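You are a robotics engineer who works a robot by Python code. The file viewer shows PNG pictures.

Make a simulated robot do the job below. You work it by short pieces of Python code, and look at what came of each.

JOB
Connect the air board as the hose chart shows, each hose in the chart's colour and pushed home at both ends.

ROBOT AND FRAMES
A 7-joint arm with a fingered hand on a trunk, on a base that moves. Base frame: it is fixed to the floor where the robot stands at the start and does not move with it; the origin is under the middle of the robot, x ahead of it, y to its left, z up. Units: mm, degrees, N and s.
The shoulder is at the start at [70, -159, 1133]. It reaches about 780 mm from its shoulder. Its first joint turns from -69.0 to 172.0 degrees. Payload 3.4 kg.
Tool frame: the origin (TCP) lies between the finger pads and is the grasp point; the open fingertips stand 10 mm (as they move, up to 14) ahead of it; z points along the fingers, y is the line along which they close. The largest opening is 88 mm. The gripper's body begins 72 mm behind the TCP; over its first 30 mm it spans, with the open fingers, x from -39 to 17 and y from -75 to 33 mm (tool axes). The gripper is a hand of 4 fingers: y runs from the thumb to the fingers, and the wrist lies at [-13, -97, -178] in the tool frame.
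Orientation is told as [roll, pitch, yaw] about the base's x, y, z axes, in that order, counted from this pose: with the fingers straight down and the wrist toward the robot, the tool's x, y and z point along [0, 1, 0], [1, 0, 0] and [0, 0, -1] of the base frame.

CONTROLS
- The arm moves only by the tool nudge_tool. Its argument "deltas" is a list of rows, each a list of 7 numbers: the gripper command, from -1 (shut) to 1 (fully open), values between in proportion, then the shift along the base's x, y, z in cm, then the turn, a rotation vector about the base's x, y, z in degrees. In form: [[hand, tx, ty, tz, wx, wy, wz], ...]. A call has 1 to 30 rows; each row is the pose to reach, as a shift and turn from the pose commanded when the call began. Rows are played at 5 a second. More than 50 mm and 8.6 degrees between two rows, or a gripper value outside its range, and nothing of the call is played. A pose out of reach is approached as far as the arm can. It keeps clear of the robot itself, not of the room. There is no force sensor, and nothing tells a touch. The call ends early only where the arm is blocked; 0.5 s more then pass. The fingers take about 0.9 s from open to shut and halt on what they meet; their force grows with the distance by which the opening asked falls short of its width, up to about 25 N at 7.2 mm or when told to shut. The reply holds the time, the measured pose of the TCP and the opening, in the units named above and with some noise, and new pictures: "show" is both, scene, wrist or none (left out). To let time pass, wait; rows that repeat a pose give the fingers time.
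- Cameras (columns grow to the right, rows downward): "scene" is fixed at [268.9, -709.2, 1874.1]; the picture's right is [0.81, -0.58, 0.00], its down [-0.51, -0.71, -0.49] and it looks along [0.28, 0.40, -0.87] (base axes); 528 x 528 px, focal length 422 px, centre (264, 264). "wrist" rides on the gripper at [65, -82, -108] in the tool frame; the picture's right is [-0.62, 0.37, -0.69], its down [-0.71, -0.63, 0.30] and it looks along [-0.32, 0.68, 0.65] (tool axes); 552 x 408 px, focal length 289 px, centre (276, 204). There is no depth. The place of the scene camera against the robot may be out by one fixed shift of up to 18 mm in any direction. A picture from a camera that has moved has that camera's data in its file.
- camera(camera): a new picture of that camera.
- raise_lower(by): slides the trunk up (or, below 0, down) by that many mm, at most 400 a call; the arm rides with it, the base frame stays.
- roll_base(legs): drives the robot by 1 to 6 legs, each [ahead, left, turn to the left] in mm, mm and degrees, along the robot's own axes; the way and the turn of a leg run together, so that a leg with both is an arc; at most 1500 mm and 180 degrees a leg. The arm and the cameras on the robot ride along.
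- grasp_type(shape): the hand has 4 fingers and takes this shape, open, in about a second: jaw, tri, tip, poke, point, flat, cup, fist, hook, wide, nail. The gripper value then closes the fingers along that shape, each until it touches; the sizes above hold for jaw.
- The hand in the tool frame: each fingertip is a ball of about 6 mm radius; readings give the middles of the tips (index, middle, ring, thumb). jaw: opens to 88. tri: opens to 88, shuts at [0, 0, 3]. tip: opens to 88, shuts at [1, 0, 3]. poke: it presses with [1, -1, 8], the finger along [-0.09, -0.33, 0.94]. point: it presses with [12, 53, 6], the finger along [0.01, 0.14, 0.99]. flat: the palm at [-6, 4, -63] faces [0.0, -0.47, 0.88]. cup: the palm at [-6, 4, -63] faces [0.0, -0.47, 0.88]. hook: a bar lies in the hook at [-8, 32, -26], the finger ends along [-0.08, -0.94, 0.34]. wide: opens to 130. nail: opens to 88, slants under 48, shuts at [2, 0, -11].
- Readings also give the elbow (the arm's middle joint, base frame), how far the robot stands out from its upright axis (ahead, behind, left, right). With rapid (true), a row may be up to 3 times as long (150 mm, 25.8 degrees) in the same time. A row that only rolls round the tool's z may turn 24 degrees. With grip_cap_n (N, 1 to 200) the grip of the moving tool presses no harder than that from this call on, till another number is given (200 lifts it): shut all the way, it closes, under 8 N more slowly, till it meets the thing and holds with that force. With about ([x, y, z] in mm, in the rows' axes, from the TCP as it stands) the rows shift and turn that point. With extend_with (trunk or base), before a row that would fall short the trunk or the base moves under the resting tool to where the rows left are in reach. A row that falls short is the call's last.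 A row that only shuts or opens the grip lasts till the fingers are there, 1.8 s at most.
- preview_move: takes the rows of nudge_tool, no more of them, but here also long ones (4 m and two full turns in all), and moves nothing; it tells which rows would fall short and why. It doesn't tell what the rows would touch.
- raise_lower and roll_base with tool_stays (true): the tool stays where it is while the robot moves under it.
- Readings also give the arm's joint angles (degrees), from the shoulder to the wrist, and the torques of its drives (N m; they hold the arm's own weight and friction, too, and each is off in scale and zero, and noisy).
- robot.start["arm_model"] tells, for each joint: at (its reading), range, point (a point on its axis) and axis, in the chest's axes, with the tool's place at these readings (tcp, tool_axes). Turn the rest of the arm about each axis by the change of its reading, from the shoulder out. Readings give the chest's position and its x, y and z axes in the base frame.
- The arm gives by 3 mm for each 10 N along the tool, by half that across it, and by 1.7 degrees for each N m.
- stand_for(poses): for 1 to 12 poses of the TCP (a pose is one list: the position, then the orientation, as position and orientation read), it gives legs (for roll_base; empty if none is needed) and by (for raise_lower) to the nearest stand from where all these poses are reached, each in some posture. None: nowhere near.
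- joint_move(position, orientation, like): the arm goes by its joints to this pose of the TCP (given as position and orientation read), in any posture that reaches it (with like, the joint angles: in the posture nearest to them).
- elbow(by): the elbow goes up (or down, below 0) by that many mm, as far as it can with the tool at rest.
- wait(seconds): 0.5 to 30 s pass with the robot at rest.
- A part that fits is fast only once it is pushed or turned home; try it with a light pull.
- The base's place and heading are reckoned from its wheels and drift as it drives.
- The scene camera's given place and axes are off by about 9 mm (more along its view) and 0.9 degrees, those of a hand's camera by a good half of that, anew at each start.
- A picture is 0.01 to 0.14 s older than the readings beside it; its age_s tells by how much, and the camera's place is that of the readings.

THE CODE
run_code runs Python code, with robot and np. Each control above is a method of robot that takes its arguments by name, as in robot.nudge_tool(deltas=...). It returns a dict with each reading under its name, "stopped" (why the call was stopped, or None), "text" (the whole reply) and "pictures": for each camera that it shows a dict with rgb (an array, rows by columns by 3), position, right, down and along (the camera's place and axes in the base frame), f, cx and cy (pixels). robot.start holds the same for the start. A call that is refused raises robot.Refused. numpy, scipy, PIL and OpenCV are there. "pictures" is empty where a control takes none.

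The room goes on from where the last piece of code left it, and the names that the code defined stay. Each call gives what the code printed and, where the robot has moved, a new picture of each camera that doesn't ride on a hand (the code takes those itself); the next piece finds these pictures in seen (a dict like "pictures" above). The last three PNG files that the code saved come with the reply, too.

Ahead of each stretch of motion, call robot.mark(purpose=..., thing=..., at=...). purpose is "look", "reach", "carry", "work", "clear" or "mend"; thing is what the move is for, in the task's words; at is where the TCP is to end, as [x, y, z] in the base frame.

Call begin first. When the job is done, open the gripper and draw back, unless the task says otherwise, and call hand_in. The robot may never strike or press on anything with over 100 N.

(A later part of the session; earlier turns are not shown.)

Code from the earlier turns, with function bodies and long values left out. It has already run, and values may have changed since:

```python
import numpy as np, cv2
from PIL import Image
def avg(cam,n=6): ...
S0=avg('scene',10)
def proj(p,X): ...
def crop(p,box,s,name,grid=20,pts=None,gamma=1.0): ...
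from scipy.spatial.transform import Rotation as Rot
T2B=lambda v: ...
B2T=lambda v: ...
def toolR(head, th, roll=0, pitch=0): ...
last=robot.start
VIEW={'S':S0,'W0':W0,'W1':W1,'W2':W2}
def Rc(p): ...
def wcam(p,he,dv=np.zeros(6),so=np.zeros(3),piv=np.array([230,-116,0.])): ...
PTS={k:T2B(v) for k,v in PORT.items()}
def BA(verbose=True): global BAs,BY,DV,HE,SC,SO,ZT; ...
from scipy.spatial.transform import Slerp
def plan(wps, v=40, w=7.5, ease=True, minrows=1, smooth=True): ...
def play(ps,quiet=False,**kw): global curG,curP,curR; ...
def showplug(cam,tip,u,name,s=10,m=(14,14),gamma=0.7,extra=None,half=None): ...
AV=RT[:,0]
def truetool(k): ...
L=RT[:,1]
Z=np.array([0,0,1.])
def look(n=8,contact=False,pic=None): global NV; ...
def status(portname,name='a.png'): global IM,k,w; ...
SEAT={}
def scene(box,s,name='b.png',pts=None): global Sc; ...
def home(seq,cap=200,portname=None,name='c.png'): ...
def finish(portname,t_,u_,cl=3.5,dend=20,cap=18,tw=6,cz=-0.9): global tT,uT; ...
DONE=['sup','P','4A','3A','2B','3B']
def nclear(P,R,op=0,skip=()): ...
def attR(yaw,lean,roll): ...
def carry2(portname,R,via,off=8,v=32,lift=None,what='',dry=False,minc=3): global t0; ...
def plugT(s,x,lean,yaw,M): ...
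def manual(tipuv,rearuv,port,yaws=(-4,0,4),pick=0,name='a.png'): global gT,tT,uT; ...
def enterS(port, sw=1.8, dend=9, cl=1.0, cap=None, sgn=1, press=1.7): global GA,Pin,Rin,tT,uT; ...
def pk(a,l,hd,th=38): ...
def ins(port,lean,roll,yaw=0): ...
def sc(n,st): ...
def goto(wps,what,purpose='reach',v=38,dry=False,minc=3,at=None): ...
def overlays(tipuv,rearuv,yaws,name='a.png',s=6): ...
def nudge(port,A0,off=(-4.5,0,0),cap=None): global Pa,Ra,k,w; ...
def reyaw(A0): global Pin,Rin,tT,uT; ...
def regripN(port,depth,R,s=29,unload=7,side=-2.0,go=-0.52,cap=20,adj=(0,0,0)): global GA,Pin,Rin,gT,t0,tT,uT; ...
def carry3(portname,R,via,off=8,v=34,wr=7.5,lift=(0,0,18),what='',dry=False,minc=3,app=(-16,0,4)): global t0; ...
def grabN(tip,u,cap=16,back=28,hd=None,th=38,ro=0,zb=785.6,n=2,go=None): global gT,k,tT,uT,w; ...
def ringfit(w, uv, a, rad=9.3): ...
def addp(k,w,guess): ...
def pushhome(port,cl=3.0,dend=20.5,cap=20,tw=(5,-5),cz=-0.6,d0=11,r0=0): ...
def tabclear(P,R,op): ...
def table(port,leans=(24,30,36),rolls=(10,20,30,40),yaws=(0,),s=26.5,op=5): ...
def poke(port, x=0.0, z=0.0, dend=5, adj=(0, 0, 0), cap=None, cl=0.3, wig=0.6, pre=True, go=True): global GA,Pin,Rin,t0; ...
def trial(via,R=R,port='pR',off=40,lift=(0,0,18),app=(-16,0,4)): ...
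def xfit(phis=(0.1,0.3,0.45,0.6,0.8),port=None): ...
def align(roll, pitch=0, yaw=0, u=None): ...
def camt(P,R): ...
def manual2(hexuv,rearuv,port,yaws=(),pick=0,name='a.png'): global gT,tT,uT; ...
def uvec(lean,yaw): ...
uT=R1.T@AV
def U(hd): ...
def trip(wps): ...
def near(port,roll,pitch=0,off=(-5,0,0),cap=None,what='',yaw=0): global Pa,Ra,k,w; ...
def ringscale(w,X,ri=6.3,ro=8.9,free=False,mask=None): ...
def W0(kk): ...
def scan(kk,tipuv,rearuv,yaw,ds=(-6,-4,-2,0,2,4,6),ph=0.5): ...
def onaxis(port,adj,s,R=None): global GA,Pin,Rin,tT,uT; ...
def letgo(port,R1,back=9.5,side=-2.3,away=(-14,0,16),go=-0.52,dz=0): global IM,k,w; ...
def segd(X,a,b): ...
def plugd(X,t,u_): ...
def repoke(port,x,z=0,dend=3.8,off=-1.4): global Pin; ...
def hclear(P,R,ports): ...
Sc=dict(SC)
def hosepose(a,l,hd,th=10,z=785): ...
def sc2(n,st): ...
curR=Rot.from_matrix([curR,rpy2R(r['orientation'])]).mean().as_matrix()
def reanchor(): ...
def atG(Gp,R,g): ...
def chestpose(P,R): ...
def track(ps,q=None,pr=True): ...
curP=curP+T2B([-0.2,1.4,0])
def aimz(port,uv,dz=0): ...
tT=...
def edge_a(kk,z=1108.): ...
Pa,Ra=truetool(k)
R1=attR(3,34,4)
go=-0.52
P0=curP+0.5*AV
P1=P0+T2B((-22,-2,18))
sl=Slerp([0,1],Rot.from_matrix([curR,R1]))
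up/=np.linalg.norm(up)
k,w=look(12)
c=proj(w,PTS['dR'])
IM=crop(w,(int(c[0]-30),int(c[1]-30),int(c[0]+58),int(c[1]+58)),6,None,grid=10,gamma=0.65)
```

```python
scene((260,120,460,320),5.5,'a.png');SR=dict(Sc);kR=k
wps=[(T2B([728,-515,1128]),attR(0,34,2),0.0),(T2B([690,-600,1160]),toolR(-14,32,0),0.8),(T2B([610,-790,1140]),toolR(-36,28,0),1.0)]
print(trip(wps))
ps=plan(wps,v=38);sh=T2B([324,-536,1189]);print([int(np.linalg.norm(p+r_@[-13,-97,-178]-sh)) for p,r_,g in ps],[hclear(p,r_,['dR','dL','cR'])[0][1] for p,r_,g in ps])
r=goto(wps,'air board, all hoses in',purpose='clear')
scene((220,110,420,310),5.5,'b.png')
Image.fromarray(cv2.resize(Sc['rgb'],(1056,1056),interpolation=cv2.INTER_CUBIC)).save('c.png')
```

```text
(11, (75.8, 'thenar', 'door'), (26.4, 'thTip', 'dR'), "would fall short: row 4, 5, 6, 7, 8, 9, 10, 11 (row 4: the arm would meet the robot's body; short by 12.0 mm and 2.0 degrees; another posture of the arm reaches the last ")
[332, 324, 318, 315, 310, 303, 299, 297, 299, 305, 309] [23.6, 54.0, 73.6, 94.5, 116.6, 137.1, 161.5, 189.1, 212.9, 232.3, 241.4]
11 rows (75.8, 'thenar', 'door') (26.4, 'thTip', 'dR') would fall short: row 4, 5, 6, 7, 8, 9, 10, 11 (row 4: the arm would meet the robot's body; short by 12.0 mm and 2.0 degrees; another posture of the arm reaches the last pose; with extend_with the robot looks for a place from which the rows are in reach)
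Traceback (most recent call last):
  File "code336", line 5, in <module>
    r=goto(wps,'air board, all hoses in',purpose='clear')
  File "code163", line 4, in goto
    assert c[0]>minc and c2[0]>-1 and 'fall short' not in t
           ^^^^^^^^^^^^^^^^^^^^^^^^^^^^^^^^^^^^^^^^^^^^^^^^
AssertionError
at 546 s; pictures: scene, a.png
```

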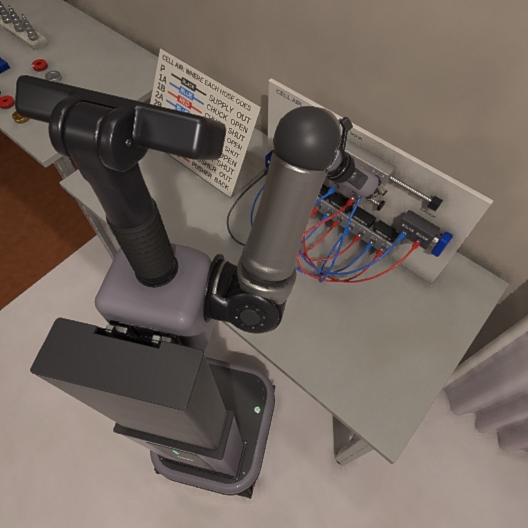

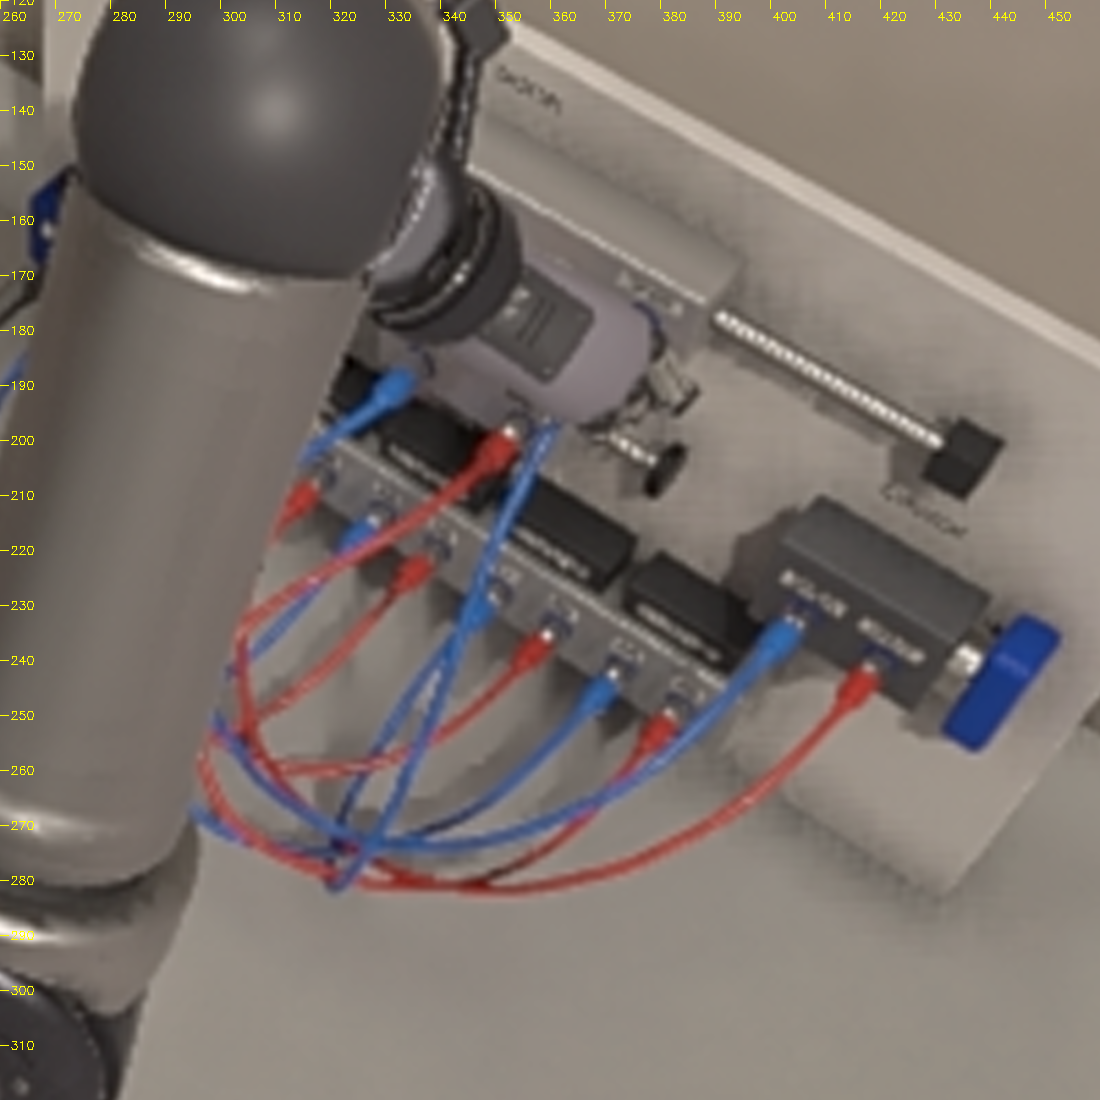

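```python
opts=dict(
 A=[(T2B([738,-530,1112]),attR(-4,32,2),-0.3),(T2B([705,-630,1112]),toolR(-22,30,0),0.5),(T2B([660,-760,1085]),toolR(-42,28,0),1.0),(T2B([635,-830,1055]),toolR(-52,28,0),1.0)],
 B=[(T2B([740,-530,1112]),attR(-4,32,2),-0.3),(T2B([715,-640,1115]),toolR(-20,28,0),0.5),(T2B([680,-820,1090]),toolR(-36,24,0),1.0)])
for nme,wps in opts.items():
    print(nme,trip(wps));ps=plan(wps,v=38)
    print([int(np.linalg.norm(p+r_@[-13,-97,-178]-sh)) for p,r_,g in ps],[min(x[1] for x in hclear(p,r_,['dR','dL','cR','cL'])) for p,r_,g in ps],[min(nclear(p,r_,18+(g+0.45)*22)[0],999) for p,r_,g in ps])
```

```text
A (11, (70.8, 'thenar', 'door'), (21.7, 'thTip', 'dR'), 'every row is in reach')
[338, 337, 334, 333, 332, 332, 335, 342, 350, 360, 365] [18.9, 41.2, 57.2, 83.5, 111.1, 130.4, 142.2, 145.9, 152.4, 164.4, 171.9] [26.9, 37.3, 45.5, 59.2, 75.3, 77.2, 79.6, 86.2, 101.5, 104.0, 109.6]
B (10, (70.4, 'thenar', 'door'), (22.0, 'thTip', 'dR'), 'every row is in reach')
[339, 340, 339, 341, 344, 346, 352, 362, 375, 382] [19.2, 40.8, 59.8, 88.7, 120.5, 145.2, 148.1, 156.9, 173.0, 182.2] [26.9, 36.8, 46.0, 62.5, 68.1, 68.2, 68.4, 77.7, 99.1, 100.4]
at 546 s; pictures: scene
```

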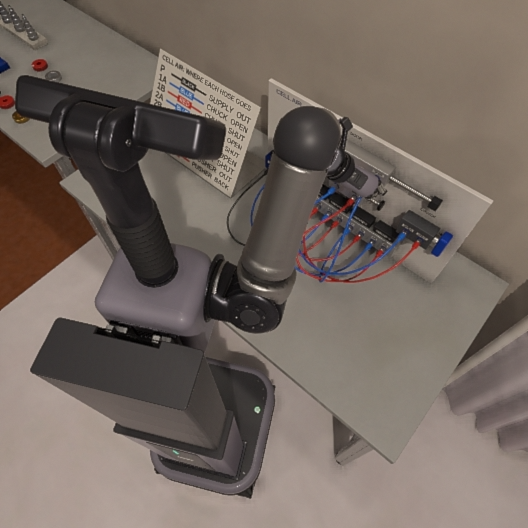

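```python
r=goto(opts['A'],'air board, all hoses in',purpose='clear')
scene((220,110,420,310),5.5,'b.png')
Image.fromarray(cv2.resize(Sc['rgb'],(1056,1056),interpolation=cv2.INTER_CUBIC)).save('c.png')
k,w=look(8);crop(w,(0,0,552,408),2,'a.png',gamma=0.7,grid=0);None
```

```text
11 rows (70.8, 'thenar', 'door') (21.7, 'thTip', 'dR') every row is in reach
t 549.0 tcp [ 634.8 -825.5 1054.2] err [-0.2  4.5 -0.8] 0.5 gap 81.3 q [156, 20, -52, 113, 124, 47, -11]
at 558 s; pictures: scene, b.png, c.png, a.png
```

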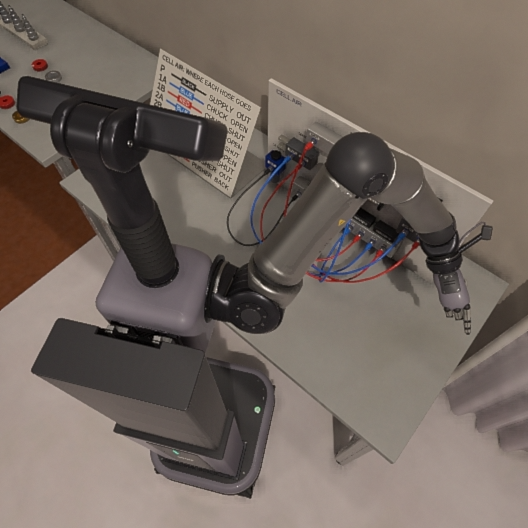

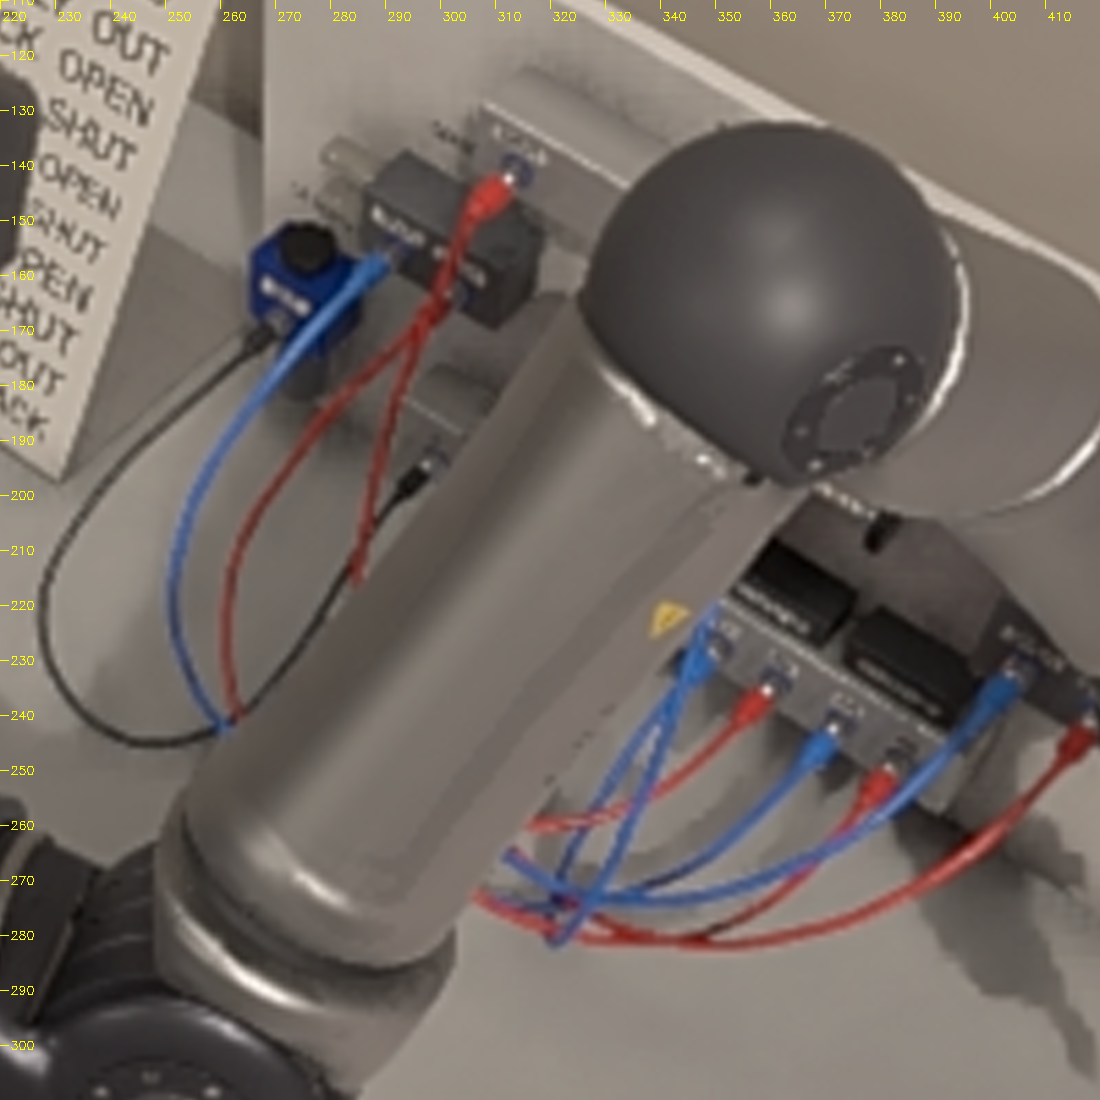

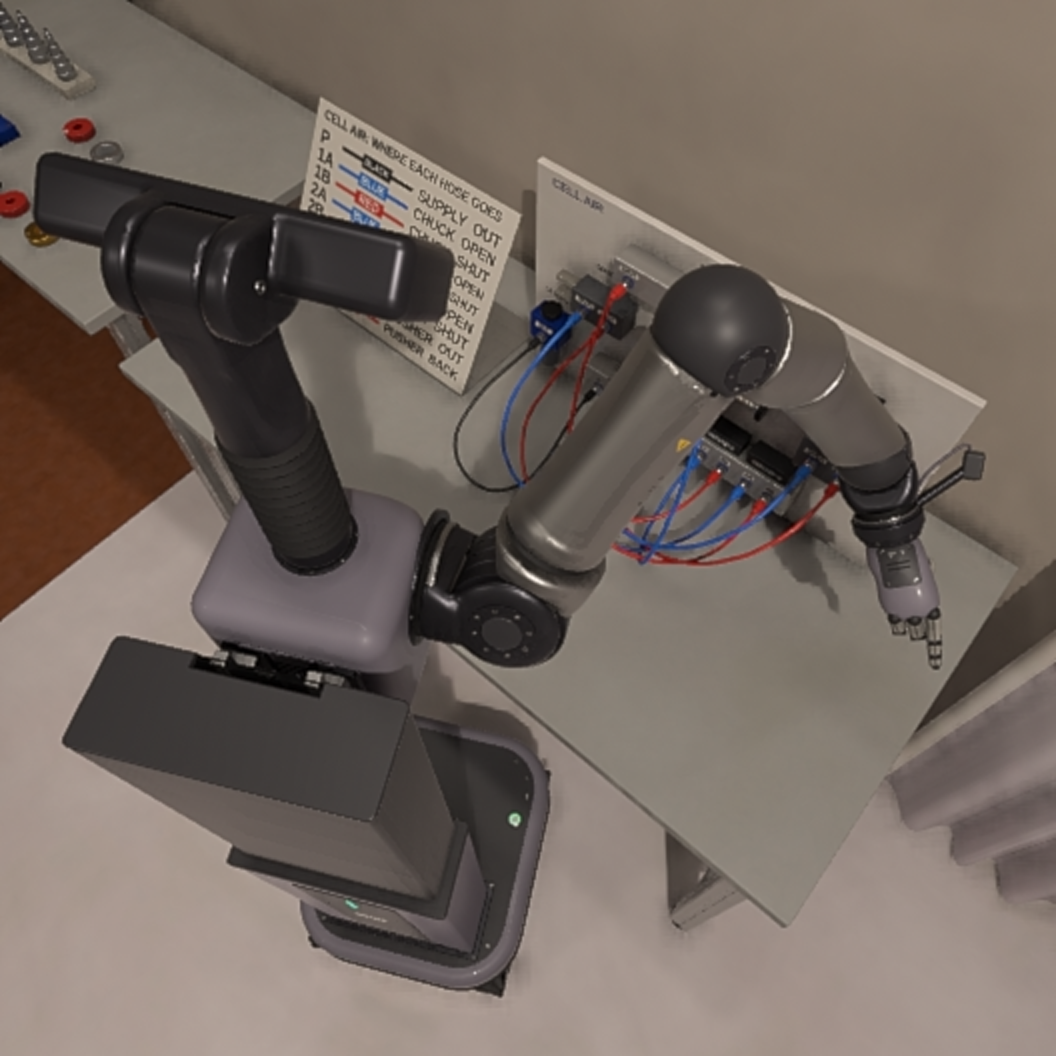

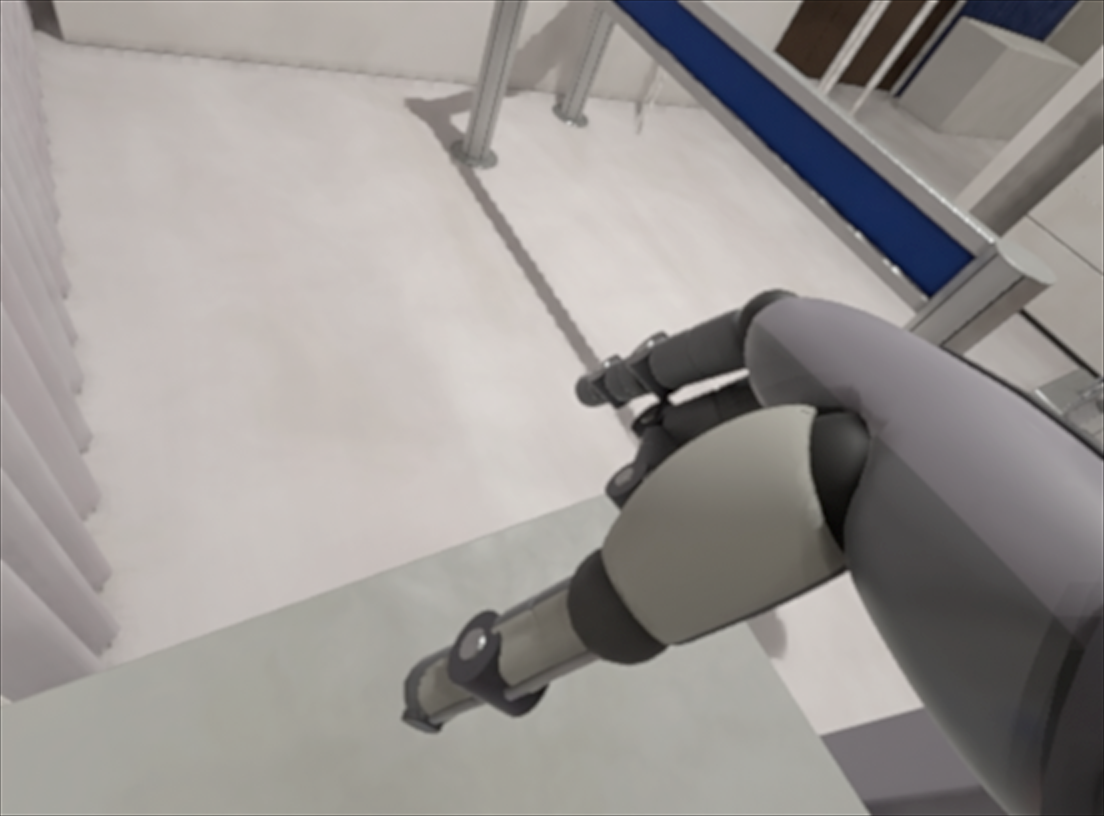

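```python
A1=avg('scene',6)['rgb'].astype(float);A0=Sc['rgb'].astype(float)
d=np.abs(A1-A0).max(2);print(d.max(),(d>25).sum(),np.argwhere(d>25)[:10])
st=robot.start['pictures']['scene']['rgb'] if 'scene' in robot.start.get('pictures',{}) else S0['rgb']
Image.fromarray(np.hstack([cv2.resize(st,(800,800),interpolation=cv2.INTER_CUBIC),cv2.resize(A1.astype(np.uint8),(800,800),interpolation=cv2.INTER_CUBIC)])).save('a.png')
ks=[p for p in ['sup','P','1A','1B','2A','2B','3A','3B','4A','4B','cL','cR','gL','gR','dL','dR','pL','pR']]
ims=[]
for p in ks:
    im=cv2.resize(SEAT[p],(264,264),interpolation=cv2.INTER_AREA).copy() if p in SEAT else np.zeros((264,264,3),np.uint8)
    cv2.putText(im,p,(200,250),0,0.8,(0,255,0),2);ims.append(im)
Image.fromarray(np.vstack([np.hstack(ims[i:i+6]) for i in (0,6,12)])).save('b.png')
```

```text
13.0 0 []
at 563 s; pictures: a.png, b.png
```

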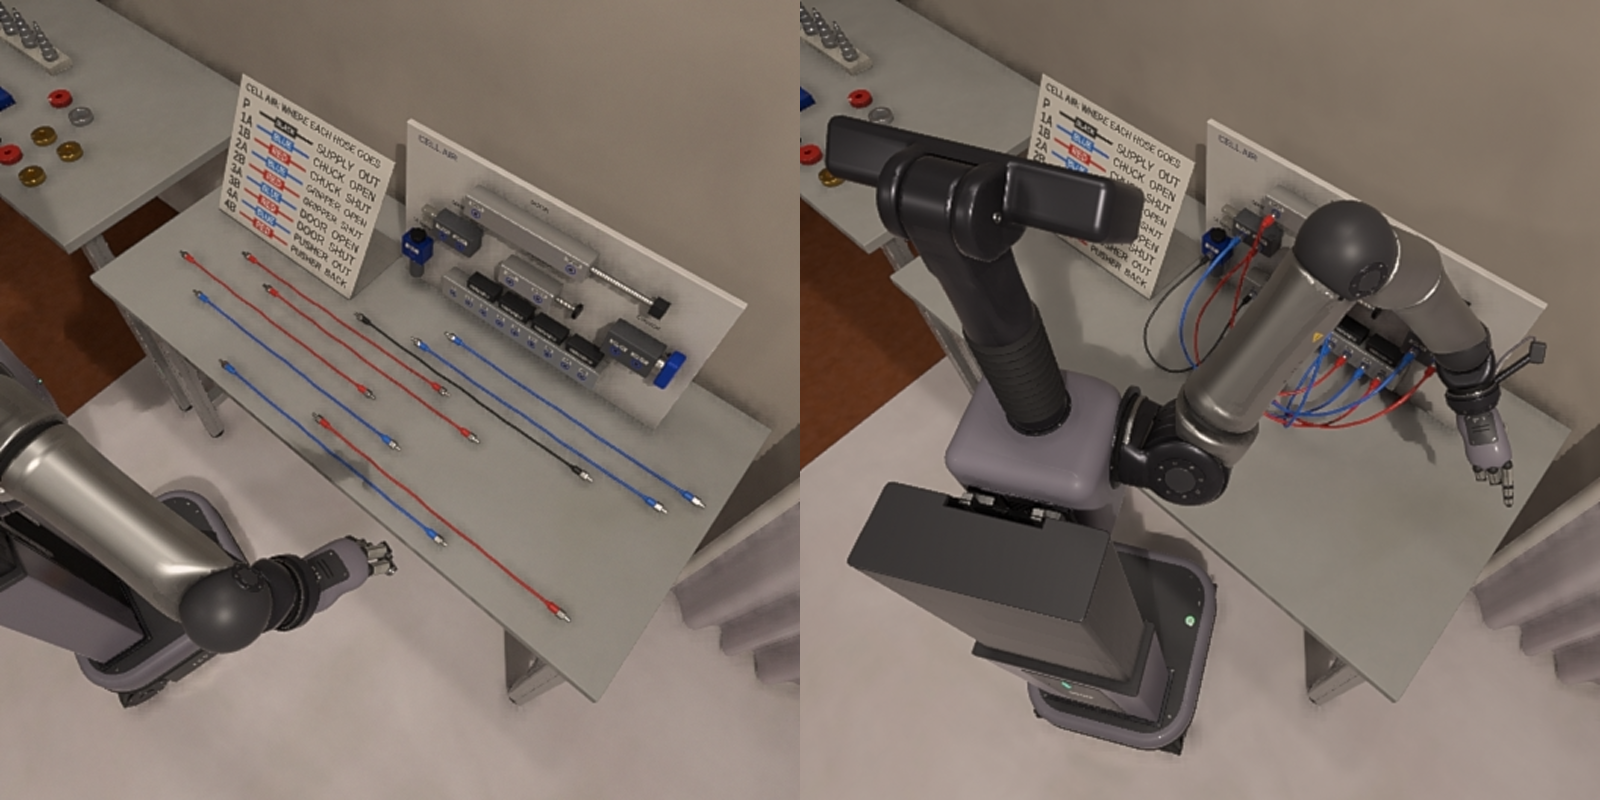

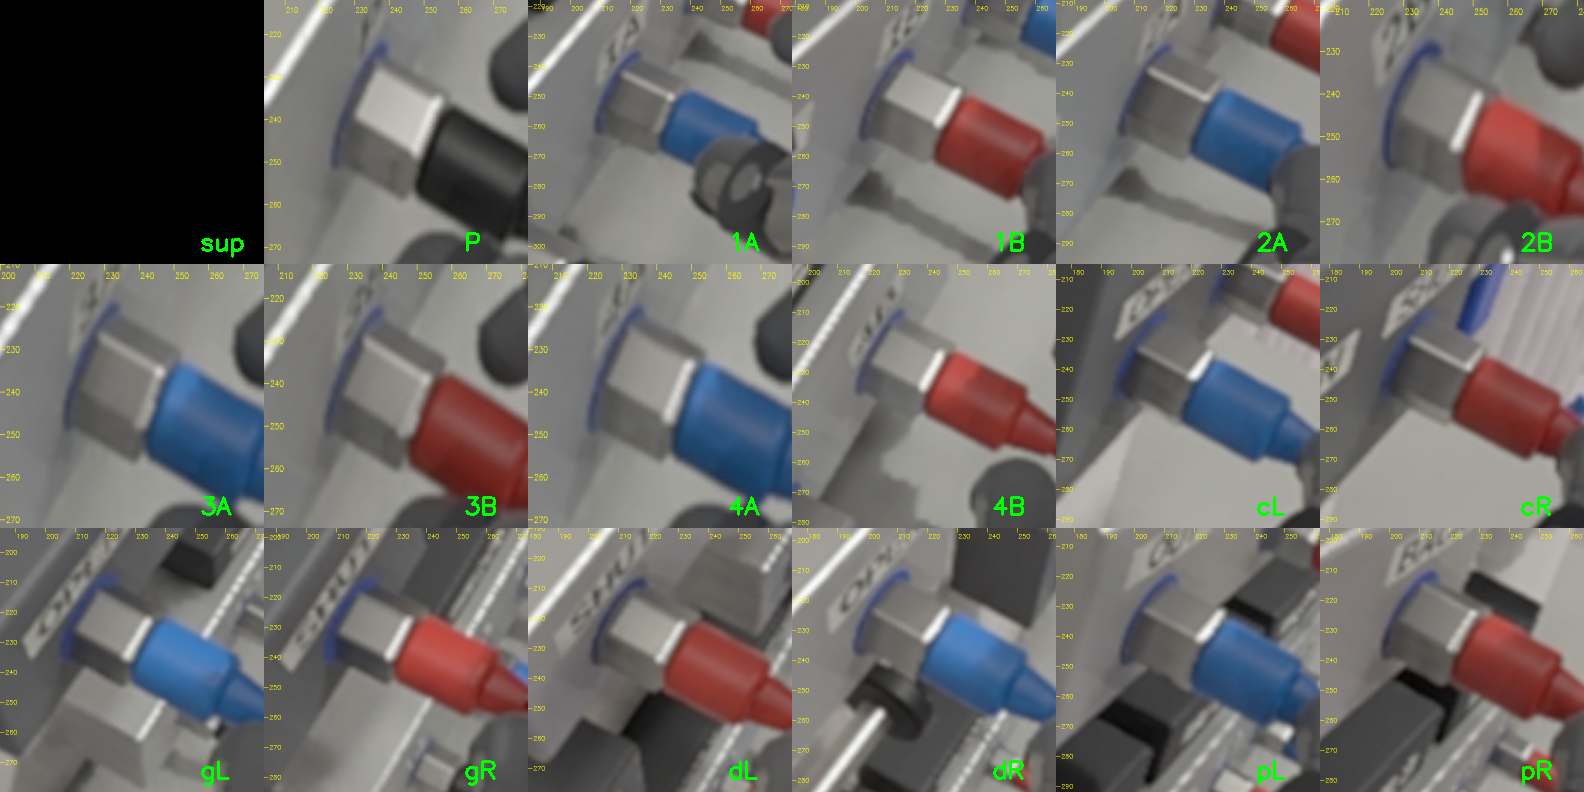

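```python
c=[]
for kk,p in VIEW.items():
    if not kk.startswith('W') or 'read' not in p: continue
    try: ww=wcam(p,HE)
    except Exception: continue
    X=PTS['sup'];v=X-ww['position'];q=proj(ww,X)
    if v@ww['along']>30 and 20<q[0]<330 and 20<q[1]<380 and np.linalg.norm(v)<260: c.append((kk,p['read'].get('clock'),round(np.linalg.norm(v)),q.round(0).tolist()))
print(c)
sel=c[-6:];ims=[]
for kk,t_,dd,q in sel:
    im=crop(VIEW[kk],(int(q[0]-35),int(q[1]-35),int(q[0]+65),int(q[1]+65)),4.5,None,grid=0,gamma=0.6);cv2.putText(im,kk+' t=%s'%t_,(5,25),0,0.7,(0,255,0),2);ims.append(im)
while len(ims)<6: ims.append(ims[0]*0)
Image.fromarray(np.vstack([np.hstack(ims[:3]),np.hstack(ims[3:])])).save('a.png')
for i in range(3):
    r=robot.camera(camera='wrist');p_=r['pictures']['wrist'];print(B2T(p_['position']).round(1),np.abs(p_['rgb'].astype(float)-VIEW[k]['rgb']).mean().round(2),r.get('clock'))
```

```text
[('W8', 17.8, 158, [180.0, 217.0]), ('W14', 31.4, 159, [172.0, 233.0]), ('W15', 32.6, 151, [210.0, 254.0]), ('W16', 33.6, 151, [218.0, 254.0]), ('W17', 34.8, 151, [221.0, 261.0]), ('W18', 36.1, 153, [233.0, 273.0]), ('W19', 37.5, 150, [212.0, 255.0]), ('W20', 39.5, 152, [216.0, 246.0]), ('W21', 40.4, 152, [214.0, 246.0]), ('W22', 41.3, 154, [200.0, 239.0]), ('W23', 42.4, 152, [199.0, 246.0]), ('W24', 43.7, 151, [213.0, 243.0]), ('W25', 44.3, 151, [219.0, 245.0]), ('W26', 44.9, 151, [219.0, 244.0]), ('W27', 45.4, 151, [220.0, 248.0]), ('W28', 47.4, 151, [222.0, 249.0]), ('W29', 49.6, 152, [228.0, 250.0]), ('W30', 50.9, 150, [230.0, 253.0]), ('W31', 52.2, 151, [221.0, 244.0]), ('W32', 52.9, 152, [216.0, 246.0]), ('W33', 54.6, 151, [230.0, 255.0]), ('W34', 55.9, 152, [232.0, 259.0]), ('W35', 57.3, 151, [229.0, 249.0]), ('W36', 60.2, 150, [234.0, 255.0]), ('W37', 61.4, 150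, [230.0, 251.0]), ('W188', 400.0, 245, [109.0, 321.0]), ('W189', 401.3, 237, [154.0, 339.0]), ('W190', 402.9, 236, [164.0, 346.0]), ('W191', 402.9, 236, [164.0, 346.0]), ('W192', 403.8, 234, [161.0, 345.0]), ('W193', 405.9, 231, [167.0, 346.0]), ('W194', 407.5, 235, [171.0, 350.0]), ('W195', 409.1, 236, [180.0, 354.0]), ('W196', 410.8, 247, [167.0, 375.0])]
[ 701.8 -781.9 1181.3] 11.51 None
[ 701.8 -781.9 1181.3] 0.77 None
[ 701.8 -781.9 1181.3] 5.73 None
at 566 s; pictures: a.png
```

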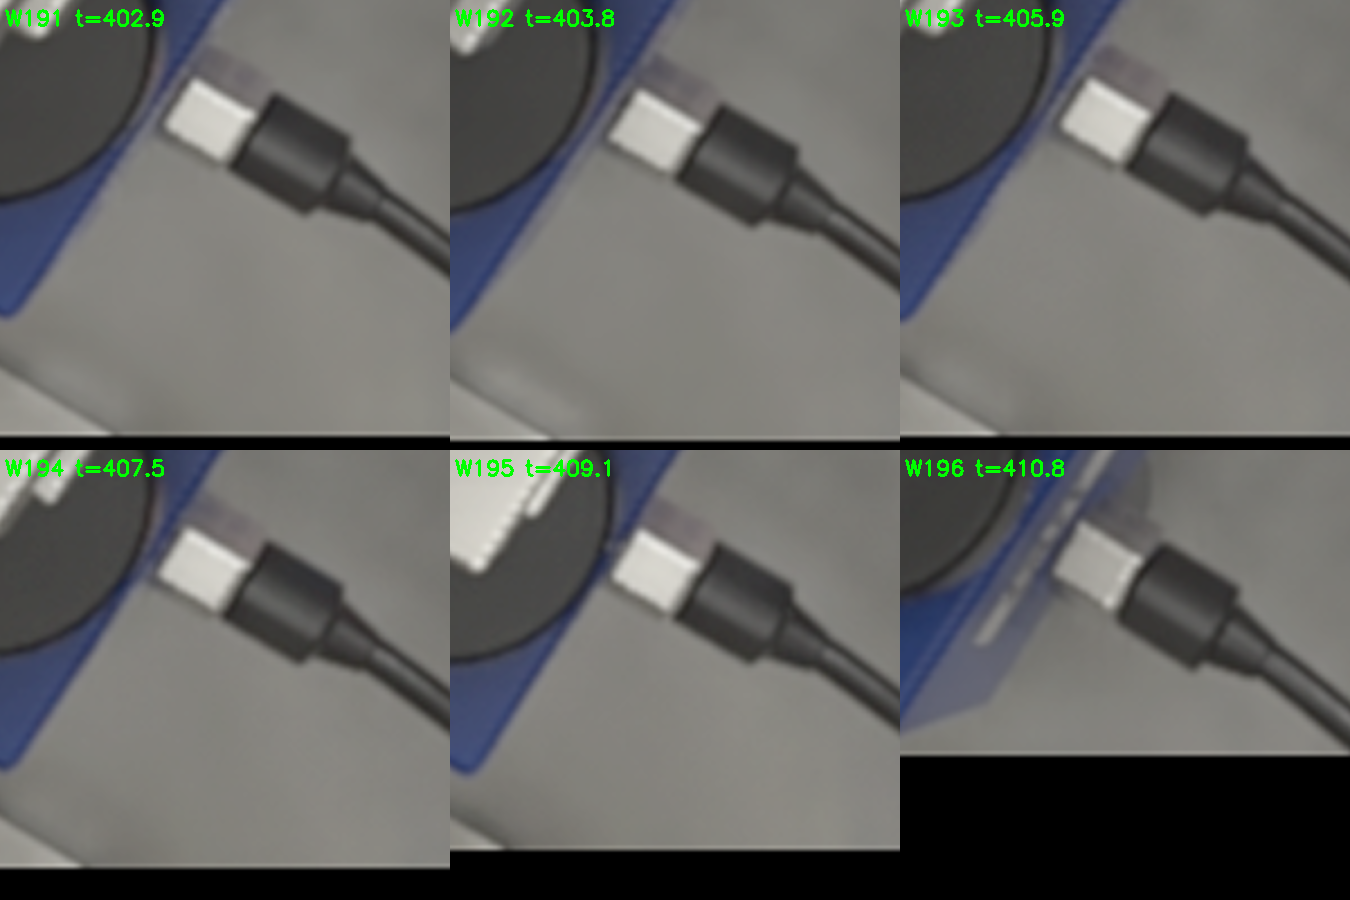

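Request:
hand_in()

```text
Handed in.
```

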